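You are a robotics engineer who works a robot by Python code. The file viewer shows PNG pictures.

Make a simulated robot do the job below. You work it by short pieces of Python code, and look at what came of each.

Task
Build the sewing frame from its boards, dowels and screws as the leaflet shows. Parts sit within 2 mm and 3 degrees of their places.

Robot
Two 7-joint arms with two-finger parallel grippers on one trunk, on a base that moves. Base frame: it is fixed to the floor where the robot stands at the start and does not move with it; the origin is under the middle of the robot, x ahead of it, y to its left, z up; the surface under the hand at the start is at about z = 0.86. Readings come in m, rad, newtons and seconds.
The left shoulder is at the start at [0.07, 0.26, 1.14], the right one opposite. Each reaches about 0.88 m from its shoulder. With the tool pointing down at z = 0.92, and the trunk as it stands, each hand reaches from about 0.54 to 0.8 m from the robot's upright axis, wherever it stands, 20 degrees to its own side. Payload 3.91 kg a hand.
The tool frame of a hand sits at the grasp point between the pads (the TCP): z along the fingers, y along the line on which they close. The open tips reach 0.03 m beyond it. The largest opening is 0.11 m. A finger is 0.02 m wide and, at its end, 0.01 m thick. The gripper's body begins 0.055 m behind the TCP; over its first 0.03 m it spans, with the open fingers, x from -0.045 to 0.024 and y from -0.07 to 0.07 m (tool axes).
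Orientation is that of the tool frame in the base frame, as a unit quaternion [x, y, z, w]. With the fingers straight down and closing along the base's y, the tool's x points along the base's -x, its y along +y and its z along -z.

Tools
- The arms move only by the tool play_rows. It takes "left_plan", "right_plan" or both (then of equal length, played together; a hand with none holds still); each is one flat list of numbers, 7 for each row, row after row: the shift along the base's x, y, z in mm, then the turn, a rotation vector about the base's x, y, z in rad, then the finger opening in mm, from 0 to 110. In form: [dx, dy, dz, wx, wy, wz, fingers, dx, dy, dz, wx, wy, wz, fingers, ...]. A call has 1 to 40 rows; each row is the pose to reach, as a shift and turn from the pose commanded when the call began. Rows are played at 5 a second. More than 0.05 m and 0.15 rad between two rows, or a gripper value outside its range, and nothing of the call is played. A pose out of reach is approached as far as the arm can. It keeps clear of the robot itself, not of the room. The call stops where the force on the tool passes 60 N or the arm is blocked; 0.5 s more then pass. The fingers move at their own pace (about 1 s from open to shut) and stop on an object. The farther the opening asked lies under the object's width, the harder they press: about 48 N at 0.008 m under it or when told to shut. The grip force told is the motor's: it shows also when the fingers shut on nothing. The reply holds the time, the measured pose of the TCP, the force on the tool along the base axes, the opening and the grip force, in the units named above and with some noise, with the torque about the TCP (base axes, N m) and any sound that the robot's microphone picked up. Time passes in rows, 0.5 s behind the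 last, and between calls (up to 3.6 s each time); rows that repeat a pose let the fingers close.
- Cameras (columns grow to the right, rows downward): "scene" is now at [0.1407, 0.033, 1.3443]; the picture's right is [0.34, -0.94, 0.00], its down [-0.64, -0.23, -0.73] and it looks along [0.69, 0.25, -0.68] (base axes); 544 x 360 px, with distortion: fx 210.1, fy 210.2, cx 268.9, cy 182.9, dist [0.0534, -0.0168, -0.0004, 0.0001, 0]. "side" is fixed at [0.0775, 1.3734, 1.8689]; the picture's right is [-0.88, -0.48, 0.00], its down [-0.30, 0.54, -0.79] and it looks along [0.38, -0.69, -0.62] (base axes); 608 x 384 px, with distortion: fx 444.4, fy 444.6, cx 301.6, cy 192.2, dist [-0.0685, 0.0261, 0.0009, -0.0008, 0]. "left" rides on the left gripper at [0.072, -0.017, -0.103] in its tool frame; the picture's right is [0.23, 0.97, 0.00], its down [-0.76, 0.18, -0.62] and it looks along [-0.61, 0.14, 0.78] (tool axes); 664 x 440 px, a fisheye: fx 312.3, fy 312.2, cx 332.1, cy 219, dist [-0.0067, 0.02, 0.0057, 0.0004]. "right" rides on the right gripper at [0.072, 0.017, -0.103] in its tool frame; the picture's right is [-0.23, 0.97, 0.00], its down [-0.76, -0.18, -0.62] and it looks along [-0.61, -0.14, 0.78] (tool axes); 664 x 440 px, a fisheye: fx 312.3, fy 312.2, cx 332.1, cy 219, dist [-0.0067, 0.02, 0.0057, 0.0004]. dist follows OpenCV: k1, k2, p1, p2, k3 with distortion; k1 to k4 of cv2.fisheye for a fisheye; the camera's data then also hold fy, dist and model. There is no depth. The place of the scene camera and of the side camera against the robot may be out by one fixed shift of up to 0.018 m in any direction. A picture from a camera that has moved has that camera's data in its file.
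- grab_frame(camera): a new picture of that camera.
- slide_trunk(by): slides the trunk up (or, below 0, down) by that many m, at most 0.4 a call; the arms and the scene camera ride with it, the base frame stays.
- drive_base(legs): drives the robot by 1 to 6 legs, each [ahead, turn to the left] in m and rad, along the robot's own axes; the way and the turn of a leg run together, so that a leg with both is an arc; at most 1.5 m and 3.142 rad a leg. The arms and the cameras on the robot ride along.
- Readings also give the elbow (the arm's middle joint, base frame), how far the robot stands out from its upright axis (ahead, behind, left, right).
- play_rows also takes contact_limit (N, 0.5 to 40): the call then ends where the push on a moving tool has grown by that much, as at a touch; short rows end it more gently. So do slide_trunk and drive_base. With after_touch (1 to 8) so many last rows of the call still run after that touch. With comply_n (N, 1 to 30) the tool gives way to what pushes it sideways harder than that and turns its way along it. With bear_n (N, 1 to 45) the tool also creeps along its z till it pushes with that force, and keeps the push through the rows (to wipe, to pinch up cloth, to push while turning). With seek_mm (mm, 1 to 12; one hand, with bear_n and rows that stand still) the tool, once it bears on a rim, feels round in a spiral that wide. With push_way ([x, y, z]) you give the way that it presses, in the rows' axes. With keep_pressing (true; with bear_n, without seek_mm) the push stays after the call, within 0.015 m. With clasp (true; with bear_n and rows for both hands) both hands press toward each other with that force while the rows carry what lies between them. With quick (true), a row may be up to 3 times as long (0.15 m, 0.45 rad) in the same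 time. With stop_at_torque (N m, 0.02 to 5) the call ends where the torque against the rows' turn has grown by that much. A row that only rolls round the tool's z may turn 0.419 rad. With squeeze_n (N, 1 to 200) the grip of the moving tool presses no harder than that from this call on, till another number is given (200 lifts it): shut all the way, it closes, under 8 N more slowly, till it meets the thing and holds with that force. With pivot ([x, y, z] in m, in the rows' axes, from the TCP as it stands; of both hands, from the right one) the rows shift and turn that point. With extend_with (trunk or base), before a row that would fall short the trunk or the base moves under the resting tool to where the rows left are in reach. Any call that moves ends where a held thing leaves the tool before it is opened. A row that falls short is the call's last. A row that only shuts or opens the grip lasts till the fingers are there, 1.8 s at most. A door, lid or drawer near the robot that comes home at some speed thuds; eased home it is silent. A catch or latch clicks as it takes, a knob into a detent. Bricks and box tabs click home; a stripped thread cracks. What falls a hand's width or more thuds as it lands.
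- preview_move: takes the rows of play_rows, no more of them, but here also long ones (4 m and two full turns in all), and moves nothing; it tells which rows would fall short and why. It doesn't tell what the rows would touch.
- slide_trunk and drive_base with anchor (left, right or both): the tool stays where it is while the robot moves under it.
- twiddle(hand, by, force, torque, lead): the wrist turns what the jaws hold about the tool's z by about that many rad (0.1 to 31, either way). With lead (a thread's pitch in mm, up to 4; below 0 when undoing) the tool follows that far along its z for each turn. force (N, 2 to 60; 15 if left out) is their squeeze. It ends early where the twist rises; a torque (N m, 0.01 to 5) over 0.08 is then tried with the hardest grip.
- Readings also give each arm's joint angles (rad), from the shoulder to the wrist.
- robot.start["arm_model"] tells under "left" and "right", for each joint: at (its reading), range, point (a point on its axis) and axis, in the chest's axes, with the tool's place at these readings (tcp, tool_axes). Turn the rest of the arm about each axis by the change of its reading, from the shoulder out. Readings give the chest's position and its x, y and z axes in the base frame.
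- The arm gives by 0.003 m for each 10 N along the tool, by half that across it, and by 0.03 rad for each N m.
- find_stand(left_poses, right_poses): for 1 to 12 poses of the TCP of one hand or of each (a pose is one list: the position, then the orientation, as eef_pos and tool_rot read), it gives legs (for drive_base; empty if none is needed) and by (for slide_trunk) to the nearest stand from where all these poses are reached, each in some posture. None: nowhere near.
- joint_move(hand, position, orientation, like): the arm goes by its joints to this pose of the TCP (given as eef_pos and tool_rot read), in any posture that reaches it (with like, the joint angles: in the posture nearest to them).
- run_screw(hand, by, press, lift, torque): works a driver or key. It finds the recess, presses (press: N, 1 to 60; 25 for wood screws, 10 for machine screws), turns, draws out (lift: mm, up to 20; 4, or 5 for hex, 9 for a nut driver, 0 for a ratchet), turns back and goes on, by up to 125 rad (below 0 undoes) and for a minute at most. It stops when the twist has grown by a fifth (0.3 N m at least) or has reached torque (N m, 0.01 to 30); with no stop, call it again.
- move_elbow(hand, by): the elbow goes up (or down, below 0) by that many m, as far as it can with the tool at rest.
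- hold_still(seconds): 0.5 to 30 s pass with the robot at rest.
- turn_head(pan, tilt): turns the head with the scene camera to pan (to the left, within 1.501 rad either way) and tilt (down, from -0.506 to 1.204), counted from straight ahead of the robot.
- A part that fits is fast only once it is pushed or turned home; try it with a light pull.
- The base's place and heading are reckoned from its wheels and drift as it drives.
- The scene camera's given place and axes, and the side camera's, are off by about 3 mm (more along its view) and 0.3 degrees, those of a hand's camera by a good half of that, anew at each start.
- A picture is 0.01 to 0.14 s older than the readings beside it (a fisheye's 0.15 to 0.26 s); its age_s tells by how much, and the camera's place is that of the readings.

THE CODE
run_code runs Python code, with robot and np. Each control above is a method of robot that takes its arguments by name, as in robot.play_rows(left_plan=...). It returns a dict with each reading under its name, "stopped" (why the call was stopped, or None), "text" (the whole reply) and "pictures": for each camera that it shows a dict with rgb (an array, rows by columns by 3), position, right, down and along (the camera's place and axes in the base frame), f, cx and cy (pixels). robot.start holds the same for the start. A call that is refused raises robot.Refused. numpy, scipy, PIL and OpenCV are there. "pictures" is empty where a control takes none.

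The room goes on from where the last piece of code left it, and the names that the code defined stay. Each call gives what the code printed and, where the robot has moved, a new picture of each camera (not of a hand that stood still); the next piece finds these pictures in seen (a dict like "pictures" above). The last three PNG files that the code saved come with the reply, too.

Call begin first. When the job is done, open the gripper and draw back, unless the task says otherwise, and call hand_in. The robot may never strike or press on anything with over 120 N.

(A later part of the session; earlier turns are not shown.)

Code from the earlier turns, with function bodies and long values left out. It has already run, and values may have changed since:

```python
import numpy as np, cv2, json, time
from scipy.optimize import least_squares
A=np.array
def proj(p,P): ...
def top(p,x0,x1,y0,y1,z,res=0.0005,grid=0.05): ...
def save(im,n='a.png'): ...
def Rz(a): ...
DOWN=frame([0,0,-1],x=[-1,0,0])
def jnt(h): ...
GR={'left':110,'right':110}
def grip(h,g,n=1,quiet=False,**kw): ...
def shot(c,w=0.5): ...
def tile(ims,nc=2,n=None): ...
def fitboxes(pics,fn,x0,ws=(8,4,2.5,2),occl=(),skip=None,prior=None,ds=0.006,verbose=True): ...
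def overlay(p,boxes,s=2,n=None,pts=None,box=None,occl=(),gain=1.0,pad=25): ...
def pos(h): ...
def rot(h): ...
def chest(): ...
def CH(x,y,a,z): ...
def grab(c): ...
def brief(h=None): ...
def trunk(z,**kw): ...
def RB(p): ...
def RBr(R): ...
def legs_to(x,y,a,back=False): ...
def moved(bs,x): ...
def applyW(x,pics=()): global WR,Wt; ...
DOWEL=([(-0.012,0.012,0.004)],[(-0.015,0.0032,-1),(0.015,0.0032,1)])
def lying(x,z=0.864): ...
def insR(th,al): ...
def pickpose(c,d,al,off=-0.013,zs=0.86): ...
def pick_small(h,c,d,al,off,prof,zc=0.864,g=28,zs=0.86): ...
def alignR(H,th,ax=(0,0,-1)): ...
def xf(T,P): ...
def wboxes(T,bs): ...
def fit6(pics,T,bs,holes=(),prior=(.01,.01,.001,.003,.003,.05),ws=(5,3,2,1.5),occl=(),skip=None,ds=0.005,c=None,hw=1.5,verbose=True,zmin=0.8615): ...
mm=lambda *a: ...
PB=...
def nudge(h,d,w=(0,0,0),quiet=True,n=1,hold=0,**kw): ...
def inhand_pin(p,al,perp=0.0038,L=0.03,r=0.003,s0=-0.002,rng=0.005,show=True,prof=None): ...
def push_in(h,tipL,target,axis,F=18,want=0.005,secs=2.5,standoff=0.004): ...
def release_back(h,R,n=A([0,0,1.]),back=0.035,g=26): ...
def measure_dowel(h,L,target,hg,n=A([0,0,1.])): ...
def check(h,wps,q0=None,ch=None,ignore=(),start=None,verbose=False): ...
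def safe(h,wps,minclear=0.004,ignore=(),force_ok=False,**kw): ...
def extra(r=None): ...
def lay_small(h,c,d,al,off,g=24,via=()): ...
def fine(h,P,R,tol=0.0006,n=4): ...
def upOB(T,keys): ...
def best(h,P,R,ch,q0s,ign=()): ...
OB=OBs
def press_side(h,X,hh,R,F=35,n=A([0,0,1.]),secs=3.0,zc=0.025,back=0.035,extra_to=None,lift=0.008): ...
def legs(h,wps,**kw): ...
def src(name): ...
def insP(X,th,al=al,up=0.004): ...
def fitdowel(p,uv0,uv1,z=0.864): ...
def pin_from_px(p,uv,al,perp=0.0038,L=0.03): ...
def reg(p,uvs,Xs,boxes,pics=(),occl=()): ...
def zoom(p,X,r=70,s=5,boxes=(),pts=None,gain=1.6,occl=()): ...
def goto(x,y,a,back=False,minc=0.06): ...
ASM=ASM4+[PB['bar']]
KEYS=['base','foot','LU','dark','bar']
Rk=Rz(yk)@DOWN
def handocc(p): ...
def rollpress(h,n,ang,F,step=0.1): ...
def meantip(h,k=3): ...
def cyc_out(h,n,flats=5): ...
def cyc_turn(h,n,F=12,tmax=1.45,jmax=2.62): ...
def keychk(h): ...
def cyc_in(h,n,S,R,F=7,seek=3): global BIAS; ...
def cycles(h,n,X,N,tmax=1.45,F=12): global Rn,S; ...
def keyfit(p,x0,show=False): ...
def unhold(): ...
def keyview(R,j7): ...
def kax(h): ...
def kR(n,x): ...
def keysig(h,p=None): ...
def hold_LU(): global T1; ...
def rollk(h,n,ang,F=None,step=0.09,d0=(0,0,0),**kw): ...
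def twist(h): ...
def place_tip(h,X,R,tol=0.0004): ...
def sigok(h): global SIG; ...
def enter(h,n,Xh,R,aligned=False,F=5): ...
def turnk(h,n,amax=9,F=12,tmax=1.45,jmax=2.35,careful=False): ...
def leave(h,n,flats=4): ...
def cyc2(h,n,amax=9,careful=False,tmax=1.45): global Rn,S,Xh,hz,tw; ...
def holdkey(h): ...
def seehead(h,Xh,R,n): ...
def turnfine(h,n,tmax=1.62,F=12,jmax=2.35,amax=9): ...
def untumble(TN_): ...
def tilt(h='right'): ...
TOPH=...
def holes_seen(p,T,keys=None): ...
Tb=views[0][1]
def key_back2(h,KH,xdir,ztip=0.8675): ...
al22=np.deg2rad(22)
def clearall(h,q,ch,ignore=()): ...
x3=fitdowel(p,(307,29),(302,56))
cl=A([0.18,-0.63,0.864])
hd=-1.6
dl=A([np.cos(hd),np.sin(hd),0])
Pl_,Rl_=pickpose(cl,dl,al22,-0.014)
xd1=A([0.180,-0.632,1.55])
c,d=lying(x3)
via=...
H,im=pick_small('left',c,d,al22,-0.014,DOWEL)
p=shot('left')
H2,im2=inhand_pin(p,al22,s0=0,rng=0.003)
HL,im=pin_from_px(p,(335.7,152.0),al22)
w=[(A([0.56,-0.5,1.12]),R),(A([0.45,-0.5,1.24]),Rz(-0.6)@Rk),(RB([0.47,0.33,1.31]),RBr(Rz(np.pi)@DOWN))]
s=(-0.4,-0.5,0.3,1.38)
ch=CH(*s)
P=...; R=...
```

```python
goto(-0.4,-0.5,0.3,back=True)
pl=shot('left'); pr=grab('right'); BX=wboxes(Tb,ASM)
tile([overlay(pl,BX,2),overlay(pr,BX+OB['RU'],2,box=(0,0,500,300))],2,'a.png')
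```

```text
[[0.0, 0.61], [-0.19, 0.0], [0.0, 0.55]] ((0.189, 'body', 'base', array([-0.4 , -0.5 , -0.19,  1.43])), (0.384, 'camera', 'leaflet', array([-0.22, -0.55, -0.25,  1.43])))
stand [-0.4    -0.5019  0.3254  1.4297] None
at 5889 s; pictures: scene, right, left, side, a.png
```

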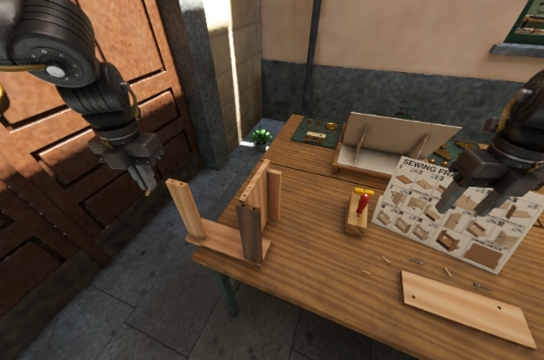

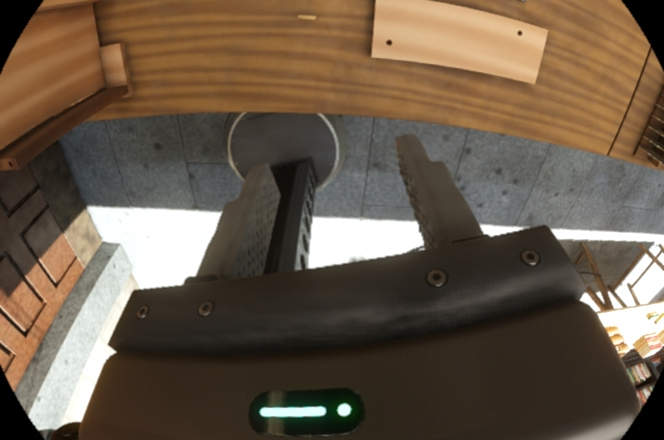

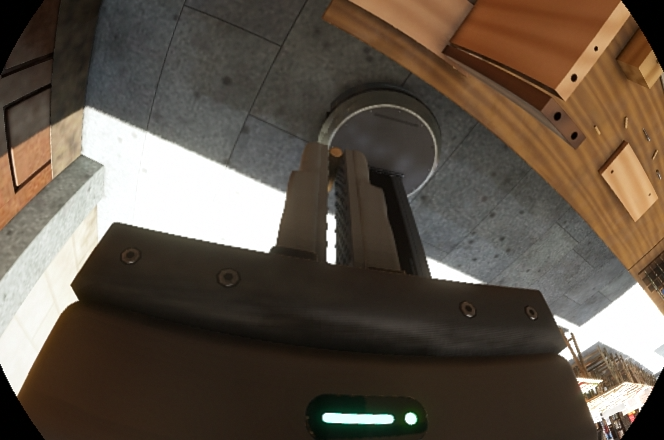

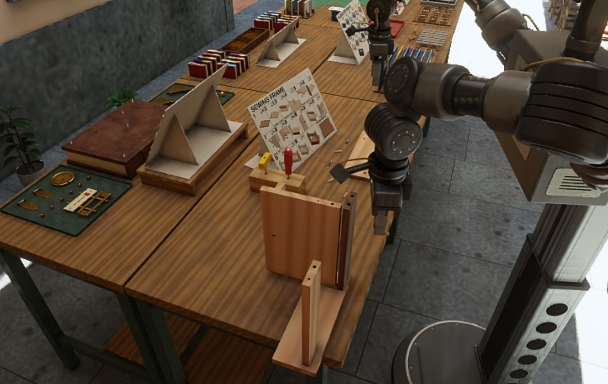

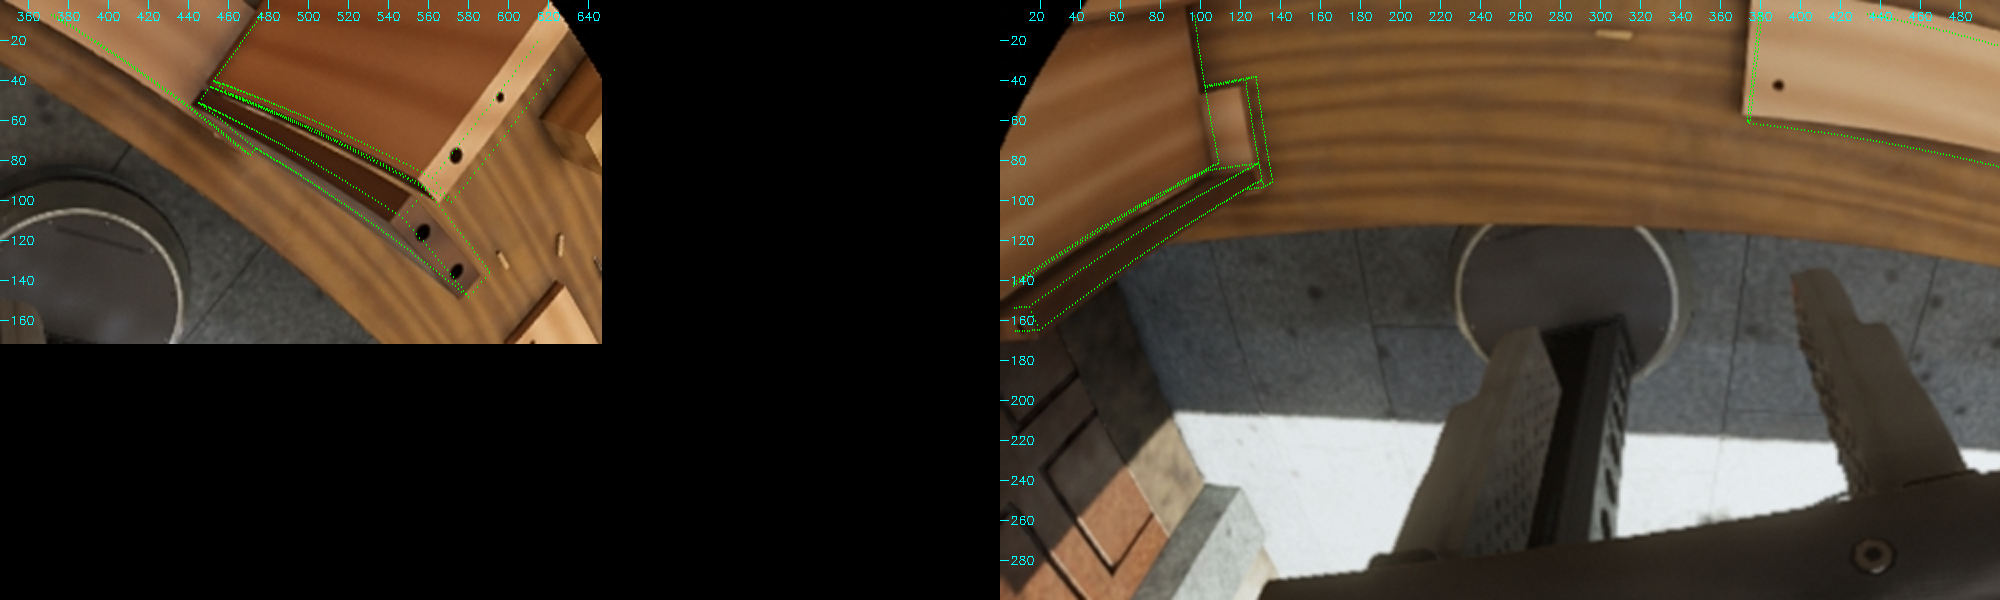

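```python
TH=lambda k:mm(150,*TOPH[k][:2])
reg(pl,[(574.3,135.5),(557,116),(574,77.5),(596,48.5)],[xf(Tb,TH(k)) for k in ('ap1','ap2','base','bscr')],BX,[pr])
x=fitboxes([pl,pr],lambda x:moved(BX+OB['RU'],x),[0,0,0],ws=(3,2),prior=[.02,.02,.02]); print(x); applyW(x,[pl,pr])
HOLES=[(TH(k),A([1.,0,0]),TOPH[k][2]) for k in TOPH]
th=-0.7; Ri=alignR(HL,th); tipL=HL[0]+HL[1]*0.015
X=xf(Tb,TH('bar')); dh=A([np.cos(th),np.sin(th),0])
Pi=X+A([0,0,0.006])-Ri@tipL
w=[(A([-0.05,0.06,1.30]),insR(-0.2,0.9)),(Pi-dh*0.06+A([0,0,0.03]),Ri),(Pi-dh*0.06,Ri)]
print(check('left',w)); legs('left',w); brief('left')
p=shot('left'); Tb=fit6([p],Tb,ASM,HOLES,c=X,prior=(.005,.005,.001,.003,.003,.02)); upOB(Tb,KEYS)
holes_seen(p,Tb,['bar','barscr'])
H2,im=inhand_pin(p,al22,s0=0,rng=0.002)
tile([overlay(p,wboxes(Tb,ASM),2,box=(150,0,550,280),pts=[xf(Tb,TH('bar'))]),im],2,'a.png')
```

```text
coarse [-6.  5.  0.] 1.05
n [410] med 0.27 in 0.90
[-0.0005  0.0005  0.001 ]
stand [-0.3997 -0.4992  0.3057  1.4292]
n [643, 421] med 0.37 in 0.74
[-0.0015 -0.0007  0.0067]
{'clear': 0.112, 'part': 'body', 'what': 'bar', 'err': 0.0, 'elbow': 1.443, 'q': array([ 1.89,  1.31, -2.43,  1.7 ,  0.1 ,  0.59, -1.83]), 'tight': []}
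left p [-0.0033  0.0552  1.2132] z [ 0.707 -0.6   -0.374] x [ 0.287 -0.24   0.928] gap 0.006 48.0 F [-0.6  0.4 -0.4] T [ 0.04 -0.04 -0.01] j [ 1.76  1.36 -2.19  1.72 -0.05  0.59 -1.88]
fit n [575] med 0.28 in 0.83 d [ 1.3 -2.2 -1.2] [ 0.01  0.1  -0.32]
  bar [ 28.8 267.6] dia 7.7 rms 0.12 [329. 117.]
  barscr [ 28.9 301.6] dia 4.7 rms 0.09 [285. 133.]
end at s=-0.6 y=0.0 score 43
at 5895 s; pictures: scene, left, side, a.png
```

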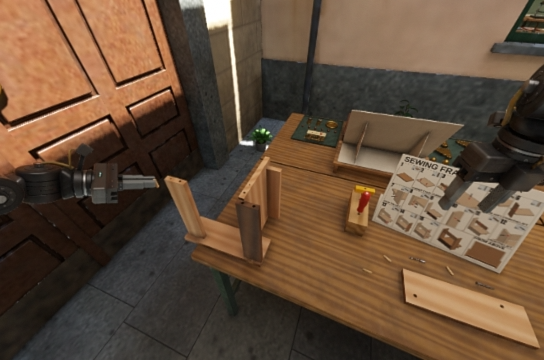

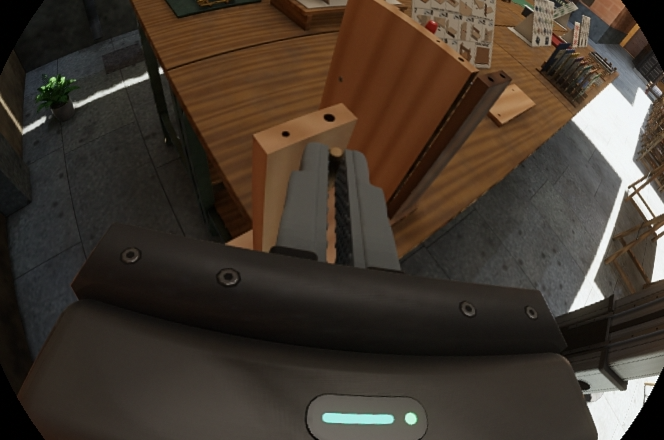

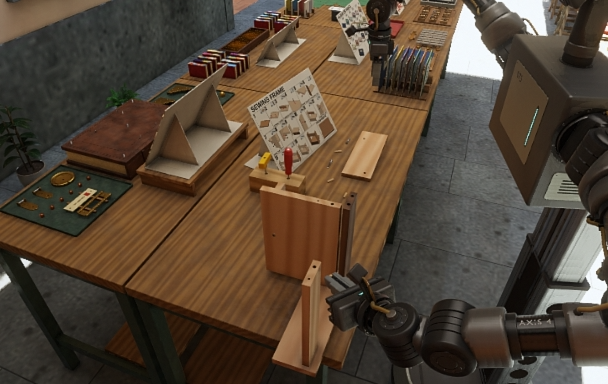

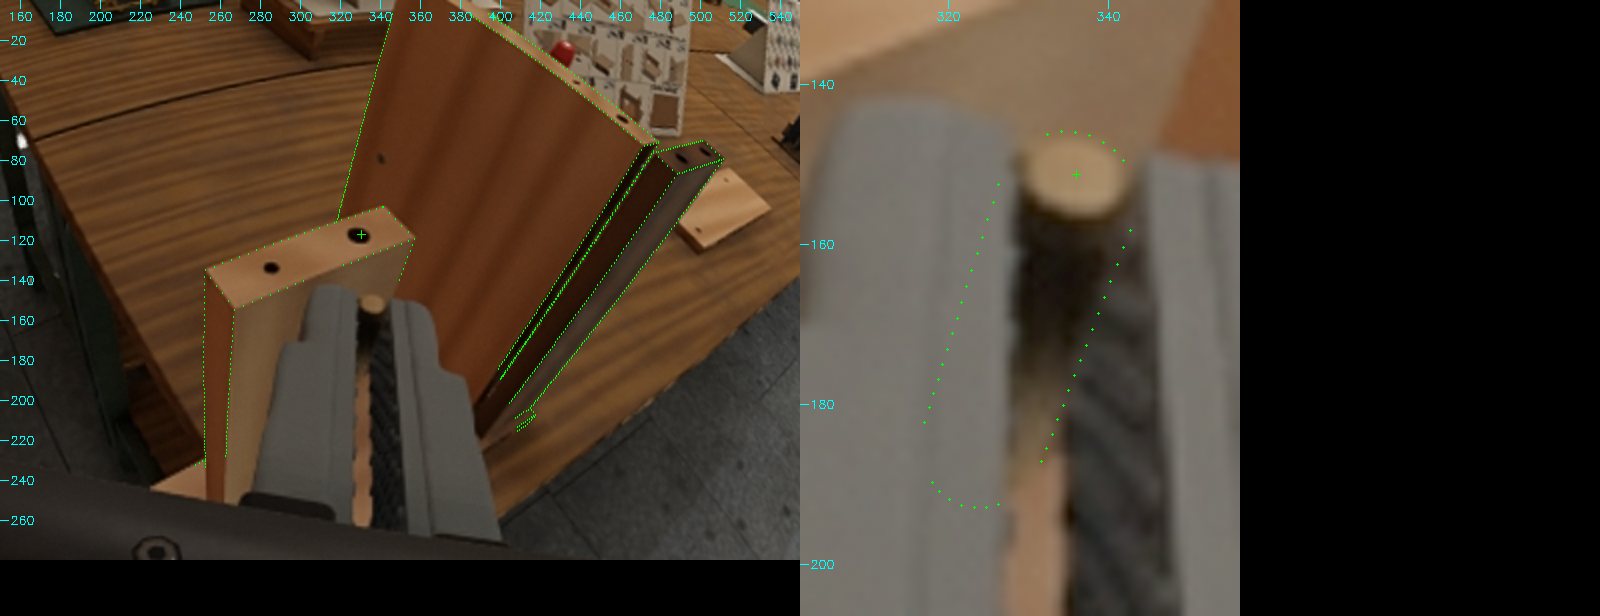

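```python
TOPH['bar']=(28.8,267.6,0.0038); TOPH['barscr']=(28.9,301.6,0.0023)
def HO(keys): return [(TH(k),A([1.,0,0]),TOPH[k][2]) for k in keys]
def tgtL(k,part,others):
    def f(p):
        global TL_
        oc=wboxes(Tb,[PB[q] for q in KEYS if q!=part])
        TL_=fit6([p],TL_,[PB[part]],HO(others),c=xf(TL_,TH(k)),prior=(.004,.004,.001,.003,.003,.01),occl=oc); return xf(TL_,TH(k))
    return f
TL_=Tb; f=tgtL('bar','bar',['bar','barscr']); X=f(p); holes_seen(p,TL_,['bar','barscr'])
HL=H2; tipL=HL[0]+HL[1]*0.015
Pi=X+A([0,0,0.006])-Ri@tipL
safe('left',[(Pi,Ri)],quiet=True,step=0.015); fine('left',Pi,Ri)
f=tgtL('bar','bar',['barscr'])
p,X,dep=push_in('left',tipL,f,(0,0,-1),F=18)
save(zoom(p,X,r=70,s=5,boxes=wboxes(TL_,[PB['bar']]),pts=[X]),'a.png')
```

```text
fit n [112] med 0.10 in 0.99 d [ 0.1 -0.1  0. ] [-0.02 -0.    0.14]
  bar [ 28.8 267.7] dia 7.7 rms 0.12 [329. 117.]
  barscr [ 28.9 301.6] dia 4.7 rms 0.09 [285. 133.]
fit n [14] med 0.11 in 0.86 d [ 0.7  0.9 -0.1] [-0. -0.  0.]
  err [ 0.91  1.19 -2.53]
fit n [12] med 0.06 in 0.92 d [-0.1 -0.1 -0. ] [ 0.   -0.   -0.02]
  err [-0.43  0.17  0.18]
first touch [-0.1  1.3 -0.3] [-0.6 -0.2  0. ]
press moved [-0.6 -1.4 -7.6] F [-2.7  1.2 13.6] T [-0.33 -0.32 -0.03] None
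fit n [17] med 0.09 in 0.88 d [ 0.2 -0.3 -0.1] [-0. -0. -0.]
after press [-0.1 -0.  -7.9] depth 7.9 [-3.3  2.3 17.6]
at 5906 s; pictures: scene, left, side, a.png
```

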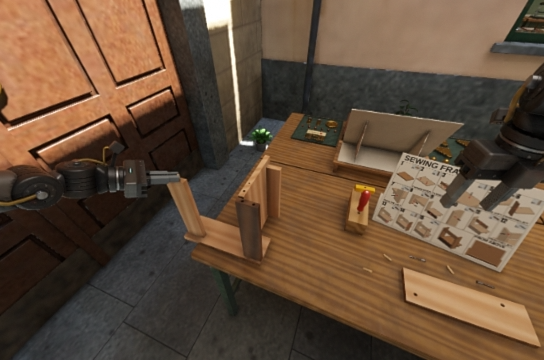

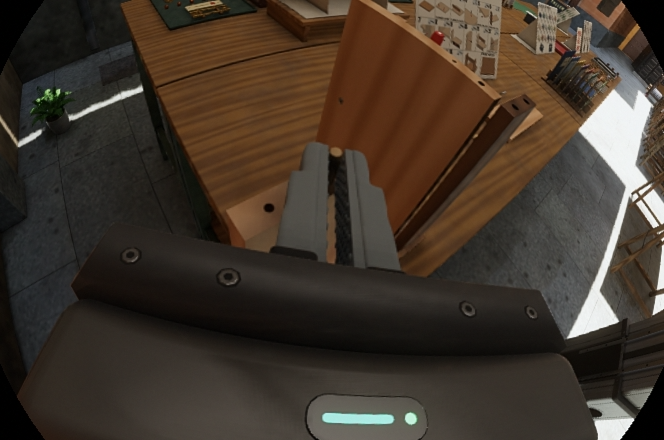

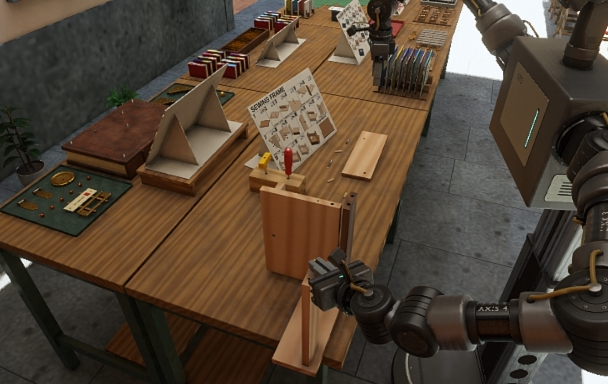

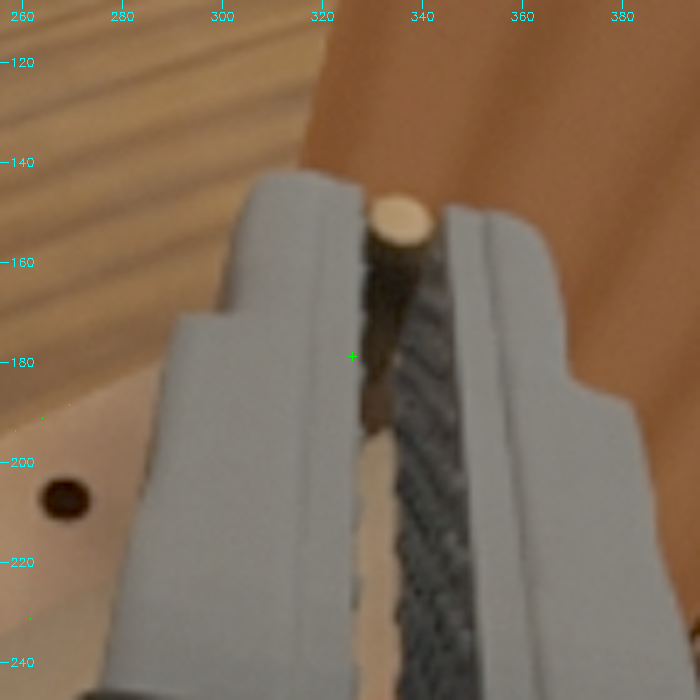

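```python
release_back('left',Ri)
def tgtBar(p):
    global TL_
    TL_=fit6([p],TL_,[PB['bar']],HO(['barscr']),c=xf(TL_,TH('bar')),prior=(.003,.003,.001,.003,.003,.01)); return xf(TL_,TH('bar'))
X,hh,im1=measure_dowel('left',None,tgtBar,0.022)
press_side('left',X,hh,Ri,F=42,secs=4.0)
X,hh,im2=measure_dowel('left',None,tgtBar,0.011); tile([im1,im2],2,'a.png')
```

```text
fit n [46] med 0.08 in 0.96 d [ 0.3 -0.2  0.1] [ 0.01 -0.01 -0.02]
height 20.4
touch at 22.1, pressed to 10.9 with [-2.1  4.4 40.4] None
fit n [42] med 0.13 in 0.93 d [-0.  -0.3 -0.1] [-0.    0.   -0.01]
height 14.9
at 5930 s; pictures: scene, left, side, a.png
```

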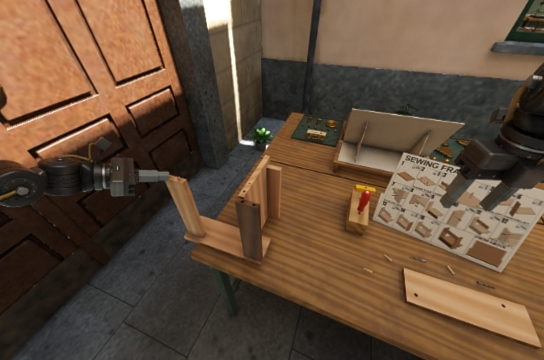

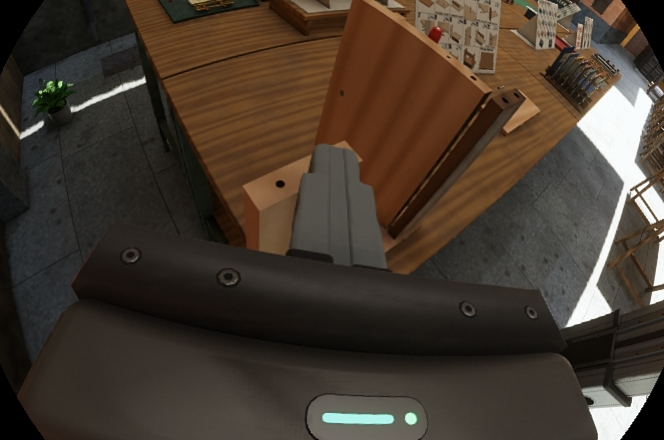

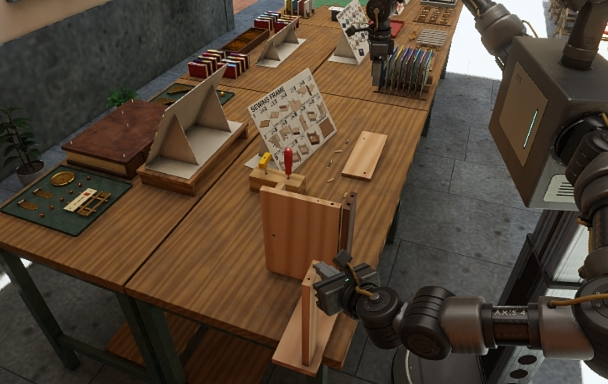

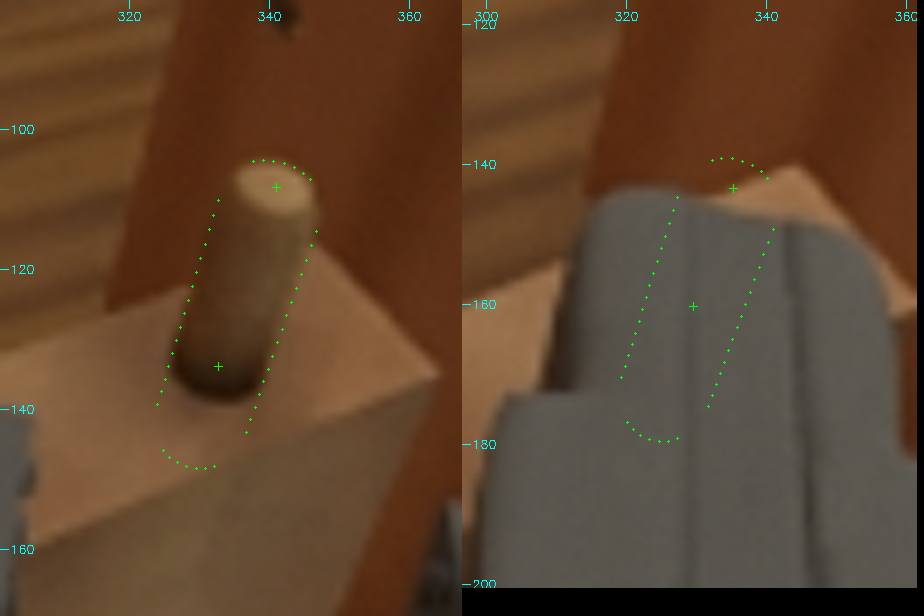

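```python
grip('left',34,2,quiet=True); nudge('left',-dh*0.01+A([0,0,-0.005]),n=2)
X,hh,im2=measure_dowel('left',None,tgtBar,0.011); save(im2,'a.png')
```

```text
fit n [42] med 0.10 in 0.98 d [-0.8 -0.2  0.1] [ 0.   -0.01  0.01]
height 10.1
at 5932 s; pictures: scene, left, side, a.png
```

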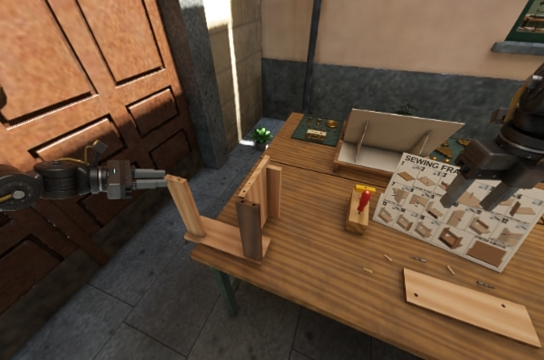

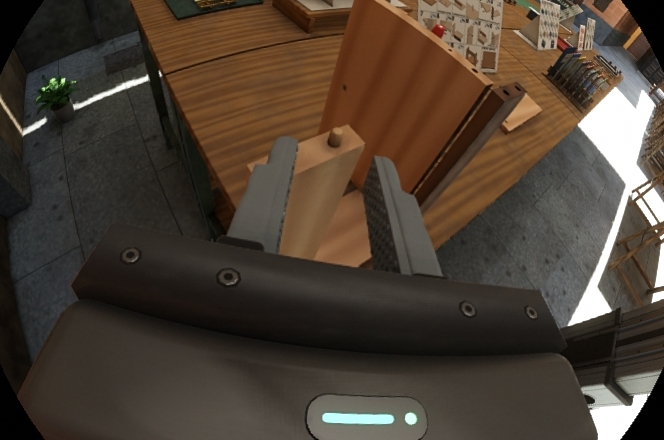

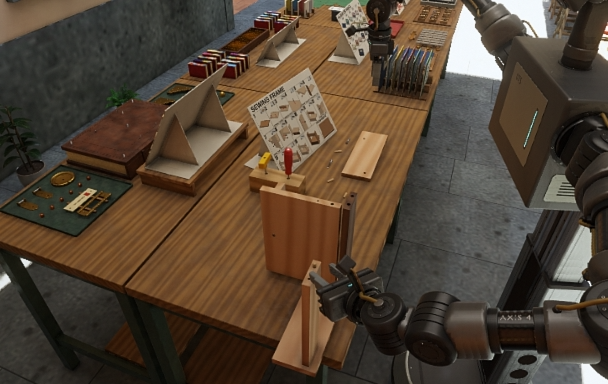

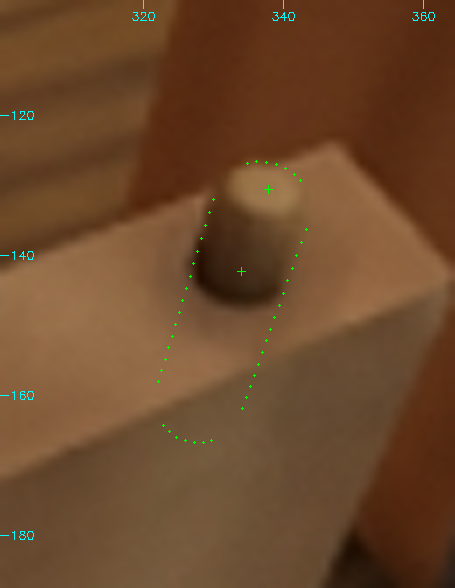

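```python
safe('left',[(pos('left')-dh*0.08+A([0,0,0.06]),Ri)],quiet=True)
OB['dow']=[(xf(Tb,TH('bar')+mm(5,0,0)),Tb[1],A([0.005,0.004,0.004]))]
trunk(1.36)
c,d=lying(xd1); P,R=pickpose(c,d,al22,-0.014); GR['right']=28
w=[(A([0.16,-0.66,1.15]),Rz(-1.0)@rot('right')),(P+A([0,0,0.14]),R),(P+A([0,0,0.07])-d*0.008,R)]
print(check('right',w+[(P,R)],ignore=('table',))); legs('right',w); brief('right')
p=shot('right'); save(top(p,0.14,0.22,-0.67,-0.59,0.864,res=0.000125,grid=0.01),'a.png')
```

```text
stand [-0.3999 -0.496   0.2991  1.3604] None
{'clear': 0.061, 'part': 'camera', 'what': 'RU', 'err': 0.0, 'elbow': 1.292, 'q': array([ 1.38,  0.83, -2.13,  1.59, -0.54,  0.05,  1.05]), 'tight': []}
right p [ 0.1808 -0.6572  0.9627] z [ 0.01   0.379 -0.925] x [-0.019 -0.925 -0.379] gap 0.0285 0.0 F [-0.2  0.2  0.5] T [ 0.    0.02 -0.01] j [ 1.55  0.92 -2.1   1.74 -0.68  0.07  1.1 ]
at 5941 s; pictures: scene, right, left, side, a.png
```

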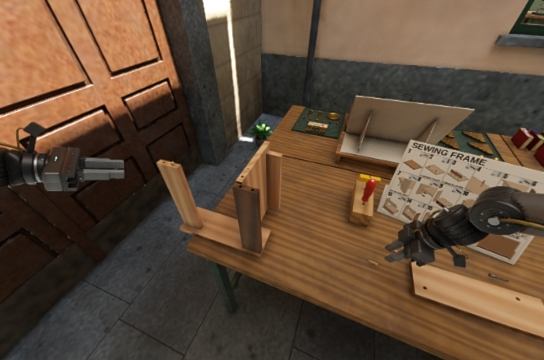

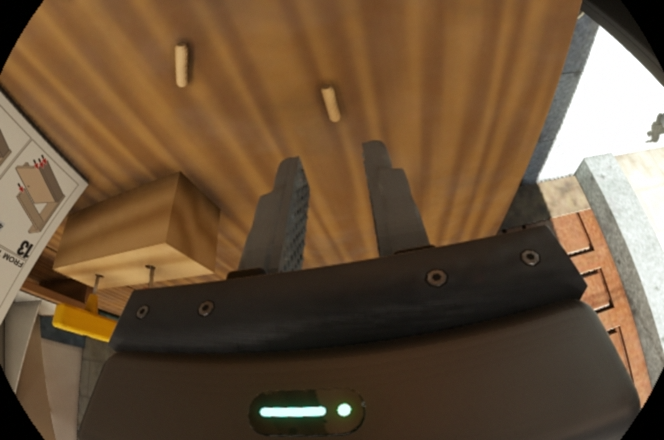

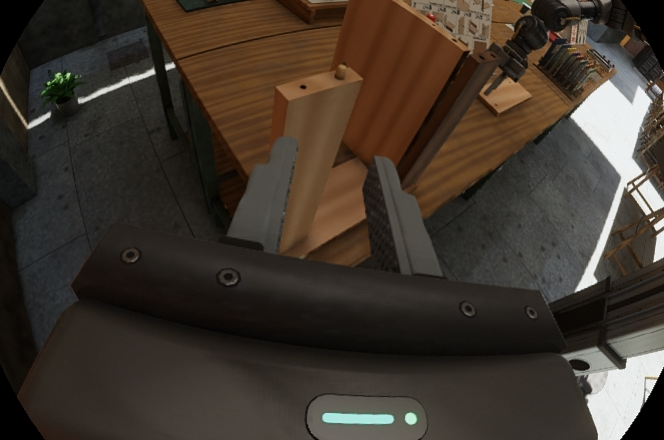

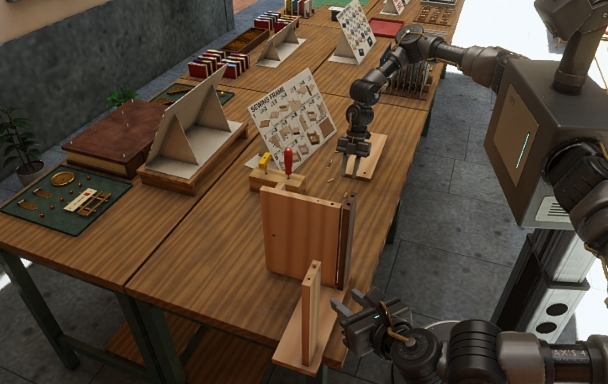

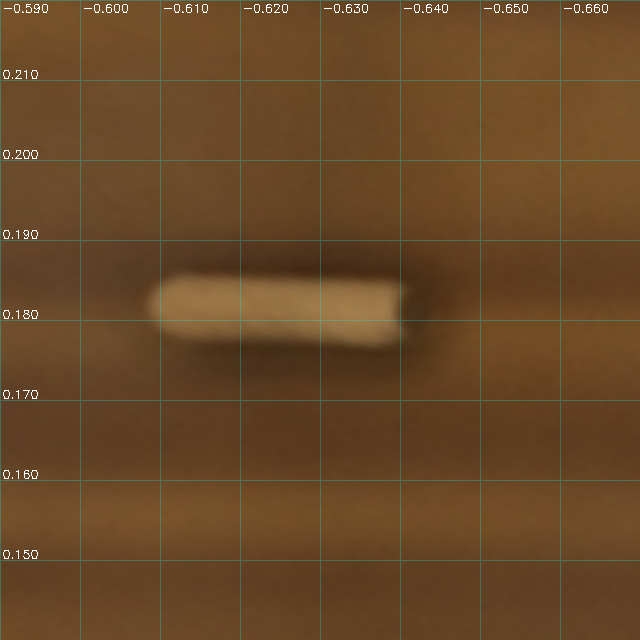

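```python
xd2=fitdowel(p,(182,45),(181,85)); 
c,d=lying(A([0.1812,-0.626,1.535]))
H,im=pick_small('right',c,d,al22,-0.014,DOWEL); extra()
def to_hole(h,k,th,Ri,tipL,via):
    X=xf(Tb,TH(k)); dh=A([np.cos(th),np.sin(th),0]); Pi=X+A([0,0,0.006])-Ri@tipL
    w=via+[(Pi-dh*0.07+A([0,0,0.04]),Ri),(Pi-dh*0.06,Ri)]
    print(check(h,w)); legs(h,w); brief(h); return dh
th=1.3; HR=(A([H[0][0],0,H[0][2]]),A([-np.cos(al22),0,np.sin(al22)])); Ri=alignR(HR,th); tipL=HR[0]+HR[1]*0.015
dh=to_hole('right','base',th,Ri,tipL,[(A([0.15,-0.55,1.1]),insR(1.45,1.0)),(A([0.1,-0.42,1.24]),insR(1.35,0.6))])
p=shot('right'); Tb=fit6([p],Tb,ASM,HO(TOPH),c=xf(Tb,TH('base')),prior=(.005,.005,.001,.003,.003,.02)); upOB(Tb,KEYS)
holes_seen(p,Tb,['ap1','ap2','base','bscr'])
H2,im2=inhand_pin(p,al22,s0=0,rng=0.002); print(H,H2)
tile([overlay(p,wboxes(Tb,ASM),2,box=(150,0,550,280),pts=[xf(Tb,TH('base'))]),im2],2,'a.png')
```

```text
n [45] med 0.22 in 0.67
dowel [ 0.2596 -0.6907  1.0328]
n [45] med 0.38 in 0.88
refit [ 0.181  -0.6273  1.5275]
touch [-0.6  0.5 -1.3] True [-0.8 -1.2 -0.5]
gap 0.006 [-0.1 -0.2  0.2]
{'clear': 0.081, 'part': 'body', 'what': 'dark', 'err': 0.0, 'elbow': 1.326, 'q': array([ 1.73,  0.39, -1.99,  2.12, -0.07, -0.65, -1.33]), 'tight': []}
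right p [ 0.0762 -0.2902  1.213 ] z [ 0.246  0.894 -0.374] x [0.099 0.36  0.928] gap 0.006 47.9 F [-0.5  0.3 -0.6] T [ 0.01 -0.04  0.  ] j [ 1.65  0.42 -1.86  2.12 -0.18 -0.65 -1.36]
fit n [441] med 0.14 in 0.95 d [0.3 2.3 2.2] [-0.01  0.01  0.21]
  ap1 [13.4 12.3] dia 8.1 rms 0.69 [298. 197.]
  ap2 [16.8 48.1] dia 8.0 rms 0.15 [285. 154.]
  base [54.1 61.1] dia 7.2 rms 0.09 [331. 118.]
  bscr [90.2 61. ] dia 4.1 rms 0.06 [379.  98.]
end at s=-0.1 y=0.3 score 63
(array([-0.004 , -0.0006,  0.0307]), array([-0.9259,  0.0002,  0.3777])) (array([-0.0052,  0.0003,  0.0321]), array([-0.9272,  0.    ,  0.3746]))
at 5960 s; pictures: scene, right, side, a.png
```

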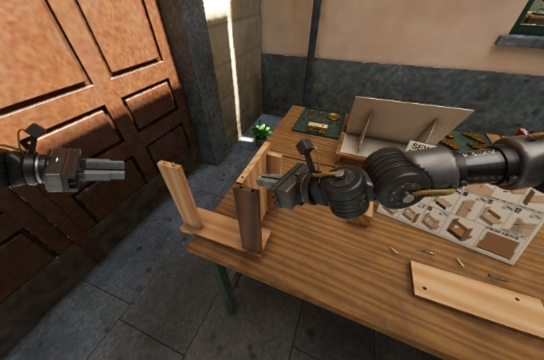

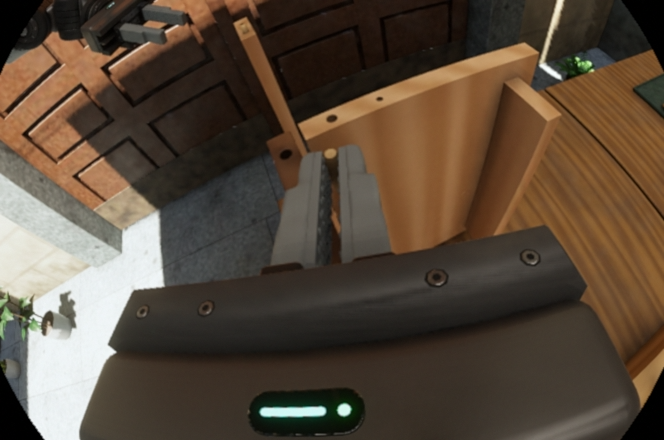

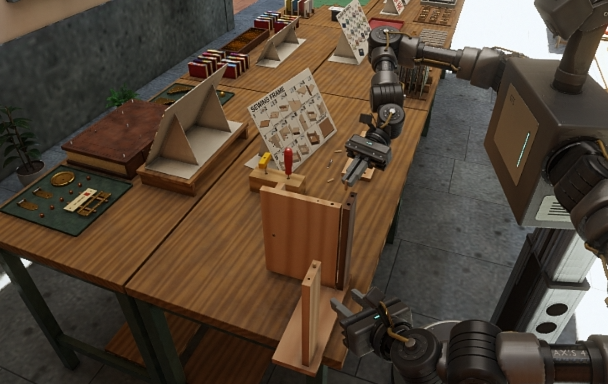

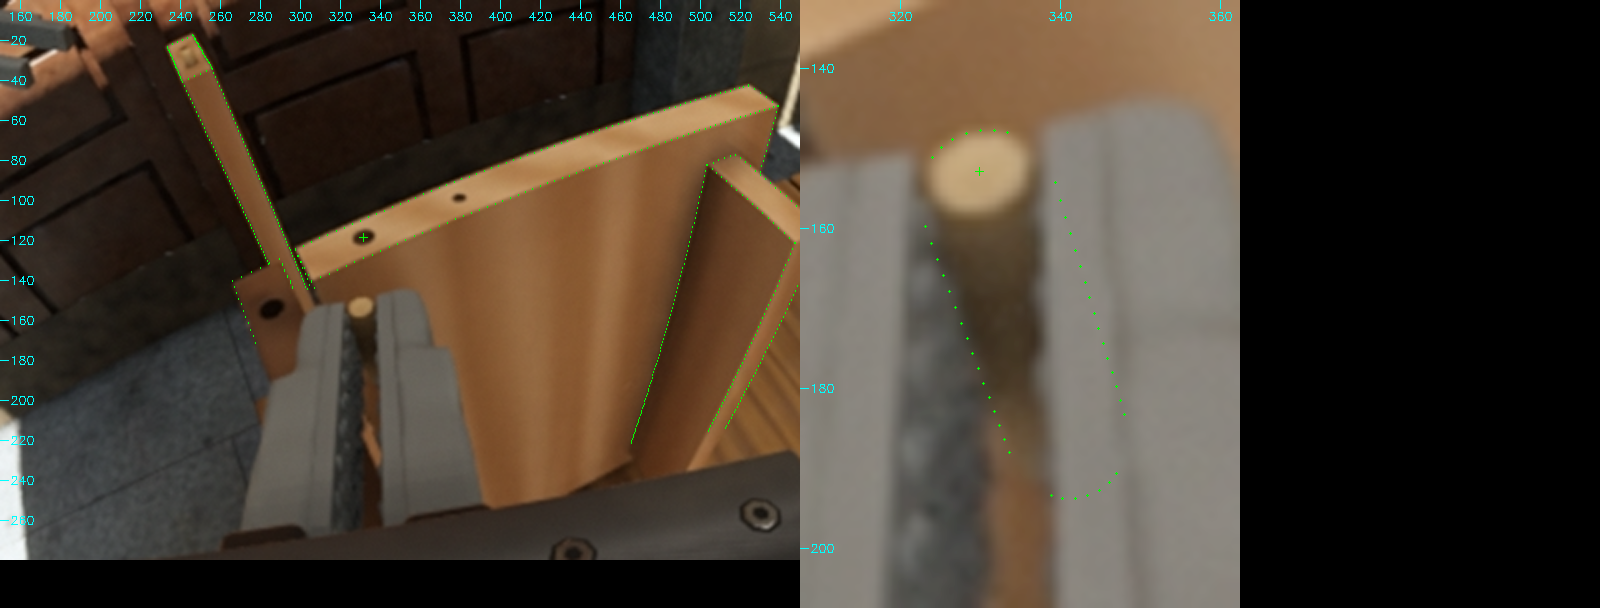

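```python
def insert_dowel(h,k,Hh,Ri,dh,holes,F=42):
    tipL=Hh[0]+Hh[1]*0.015
    def f(p):
        global Tb
        Tb=fit6([p],Tb,ASM,HO(holes),c=xf(Tb,TH(k)),prior=(.004,.004,.001,.003,.003,.01)); return xf(Tb,TH(k))
    X=xf(Tb,TH(k)); Pi=X+A([0,0,0.006])-Ri@tipL
    safe(h,[(Pi,Ri)],quiet=True,step=0.015); fine(h,Pi,Ri)
    p,X,dep=push_in(h,tipL,f,(0,0,-1),F=18)
    if dep<0.004: save(zoom(p,X,r=70,s=5,pts=[X]),'a.png'); raise Exception('not in')
    release_back(h,Ri)
    X,hh,im1=measure_dowel(h,None,f,0.03-dep)
    press_side(h,X,hh,Ri,F=F,secs=4.0)
    grip(h,30,2,quiet=True); nudge(h,-dh*0.012,n=2)
    X,hh,im2=measure_dowel(h,None,f,0.011); tile([im1,im2],2,'a.png'); return hh
insert_dowel('right','base',H2,Ri,dh,['bscr','ap2'])
```

```text
fit n [289] med 0.11 in 0.98 d [-0.1 -1.  -0.6] [-0.03  0.07 -0.14]
  err [ 0.04 -0.22 -2.66]
fit n [290] med 0.15 in 0.98 d [0.8 0.8 0.5] [-0.03  0.02  0.  ]
  err [-0.1  -0.32 -0.47]
first touch [-0.9 -1.3 -5.4] [1.3 0.5 1.8]
press moved [-0.8 -0.5 -6.8] F [ 0.9 -2.1 13. ] T [ 0.46 -0.09 -0.08] None
fit n [311] med 0.14 in 0.96 d [-1.3  0.4 -0.4] [-0.05  0.03  0.  ]
after press [ -0.4  -1.6 -11.5] depth 11.5 [ 1.6 -2.6 17.6]
fit n [373] med 0.14 in 0.95 d [ 0.  -1.5 -0. ] [ 0.04 -0.06 -0.02]
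height 14.5
touch at 20.5, pressed to 0.5 with [ -3.9 -15.3  42.2] None
fit n [195] med 0.29 in 0.75 d [ 2.4  8.  -0.7] [ 0.04 -0.01 -1.12]
height 14.9
at 5999 s; pictures: scene, right, side, a.png
```

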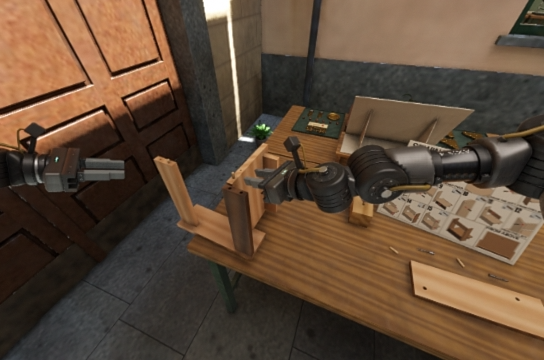

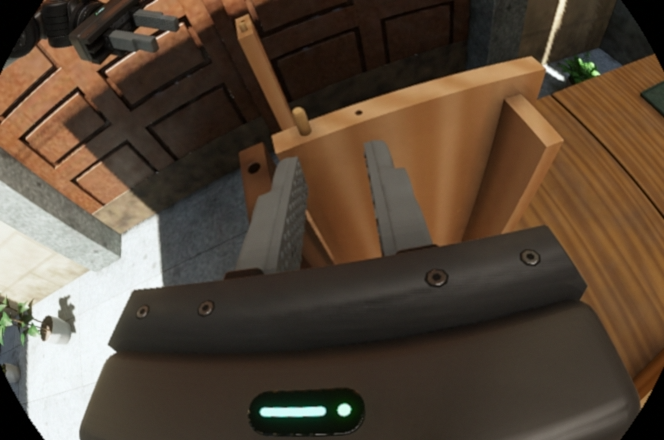

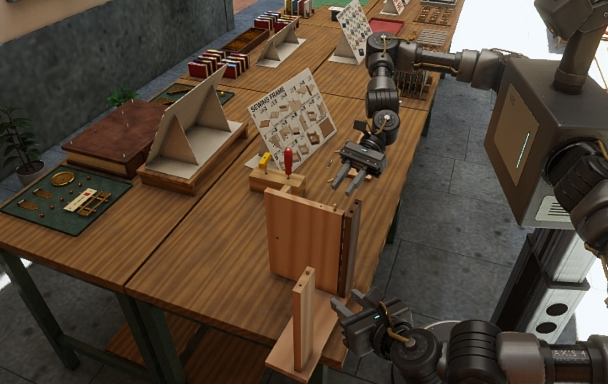

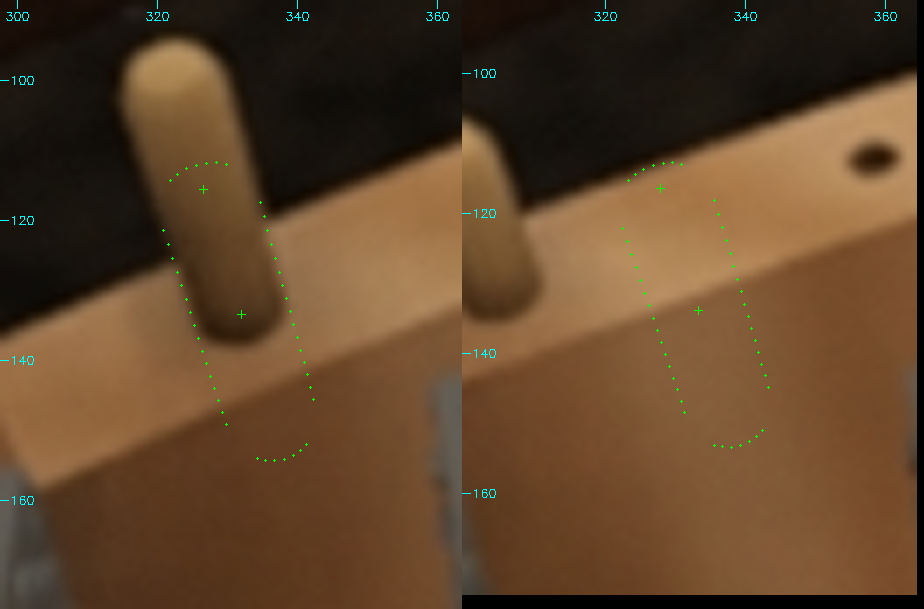

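```python
extra(); nudge('right',A([0,0,0.02])-dh*0.01,n=3)
p=shot('right'); pl=grab('left')
save(overlay(p,wboxes(Tb,ASM),2,box=(200,0,600,280)),'a.png'); save(overlay(pl,wboxes(Tb,ASM),2,box=(200,0,600,280)),'b.png')
```

```text
at 6000 s; pictures: scene, right, side, a.png, b.png
```

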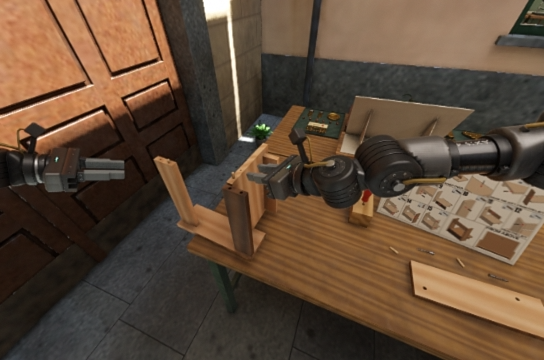

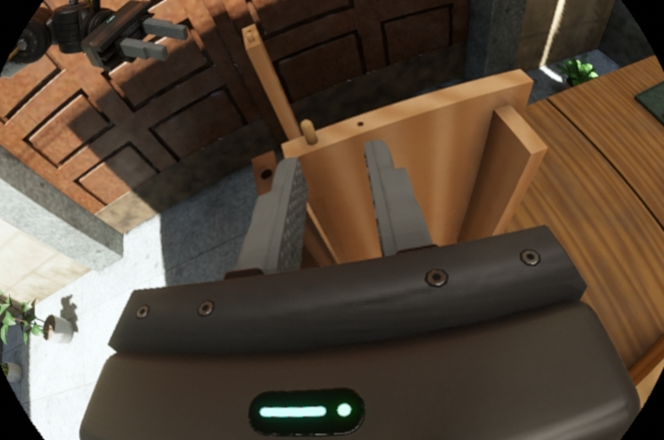

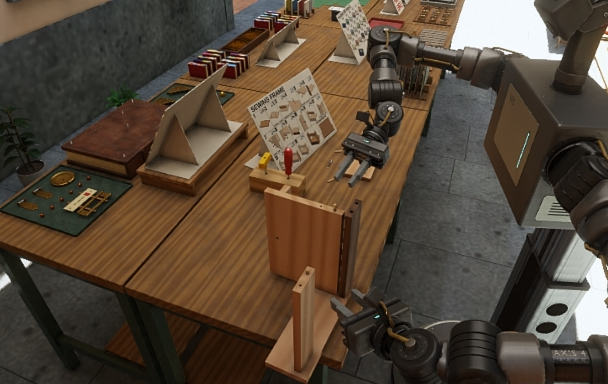

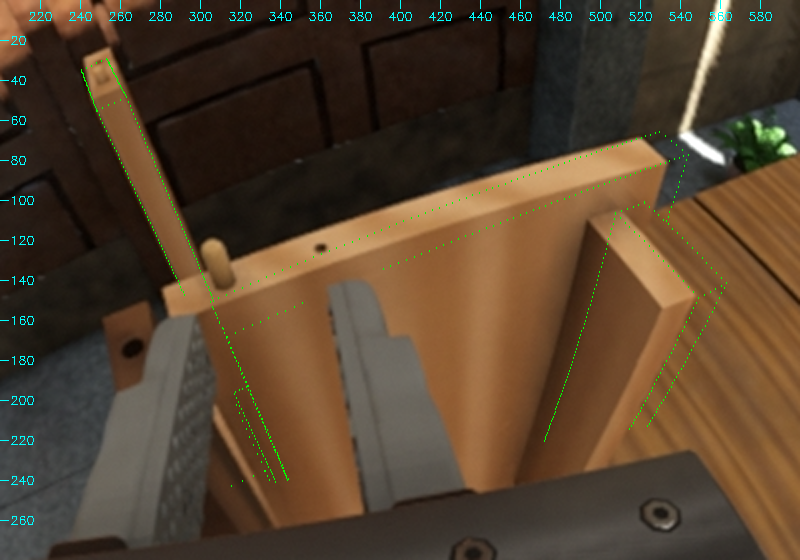

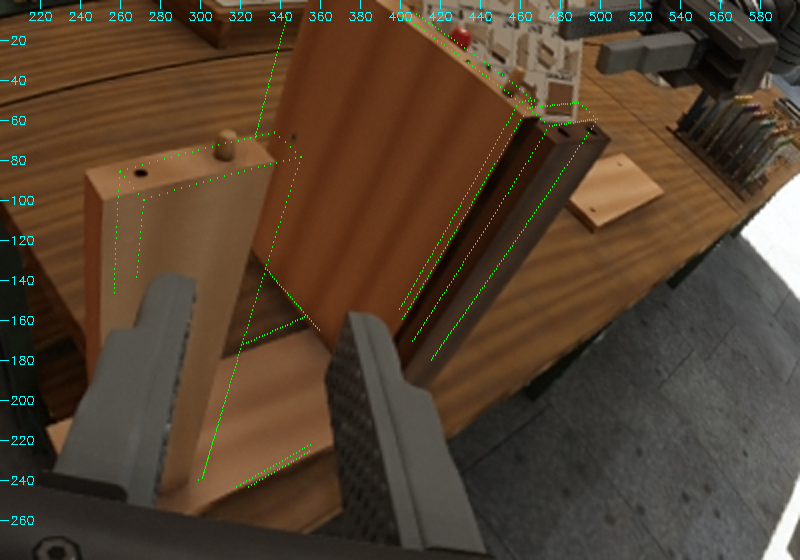

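```python
def refitT(T,obs):
    """obs: (pic,uv,local point); planar move of T"""
    def U(x): return (T[0]+A([x[0],x[1],0]),Rz(x[2])@T[1])
    s=least_squares(lambda x:np.concatenate([proj(p,xf(U(x),L))-A(uv) for p,uv,L in obs]),[0,0,0],x_scale=0.001); print('refit',np.round(s.x[:2]*1000,1),round(np.rad2deg(s.x[2]),2),np.round(s.fun,1)); return U(s.x)
Tb=refitT(Tb,[(p,(360,123.5),TH('bscr')),(p,(266,173.5),TH('ap2')),(p,(521,69),mm(150,242,70)),(pl,(270,86.5),TH('barscr'))])
Tb=fit6([p,pl],Tb,ASM,HO(['bscr','ap2','barscr']),c=xf(Tb,TH('base')),prior=(.004,.004,.001,.003,.003,.02)); upOB(Tb,KEYS); print(Tb,xf(Tb,mm(0,94,108)))
OB['dow']=[(xf(Tb,TH('bar')+mm(5,0,0)),Tb[1],A([0.005,0.004,0.004]))]
src('dowel_top')
X=xf(Tb,TH('base'))
tile([overlay(p,wboxes(Tb,ASM),2,box=(200,0,600,280)),zoom(p,X+A([0,0,0.008]),r=28,s=10,pts=[X+A([0,0,k*0.005]) for k in range(6)])],2,'a.png')
```

```text
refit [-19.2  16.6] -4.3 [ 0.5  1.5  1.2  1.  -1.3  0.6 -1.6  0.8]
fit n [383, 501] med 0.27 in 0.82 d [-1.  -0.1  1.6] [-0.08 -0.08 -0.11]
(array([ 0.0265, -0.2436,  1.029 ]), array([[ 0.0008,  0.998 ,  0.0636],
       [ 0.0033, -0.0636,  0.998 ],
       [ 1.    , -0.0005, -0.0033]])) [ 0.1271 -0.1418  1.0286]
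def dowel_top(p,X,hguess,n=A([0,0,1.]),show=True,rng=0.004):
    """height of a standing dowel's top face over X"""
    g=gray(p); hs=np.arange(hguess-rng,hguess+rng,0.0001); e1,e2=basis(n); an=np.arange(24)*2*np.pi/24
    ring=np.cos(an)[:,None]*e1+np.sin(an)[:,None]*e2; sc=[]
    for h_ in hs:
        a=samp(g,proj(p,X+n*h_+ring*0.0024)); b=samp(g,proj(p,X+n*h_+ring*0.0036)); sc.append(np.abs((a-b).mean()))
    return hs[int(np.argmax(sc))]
at 6000 s; pictures: a.png
```

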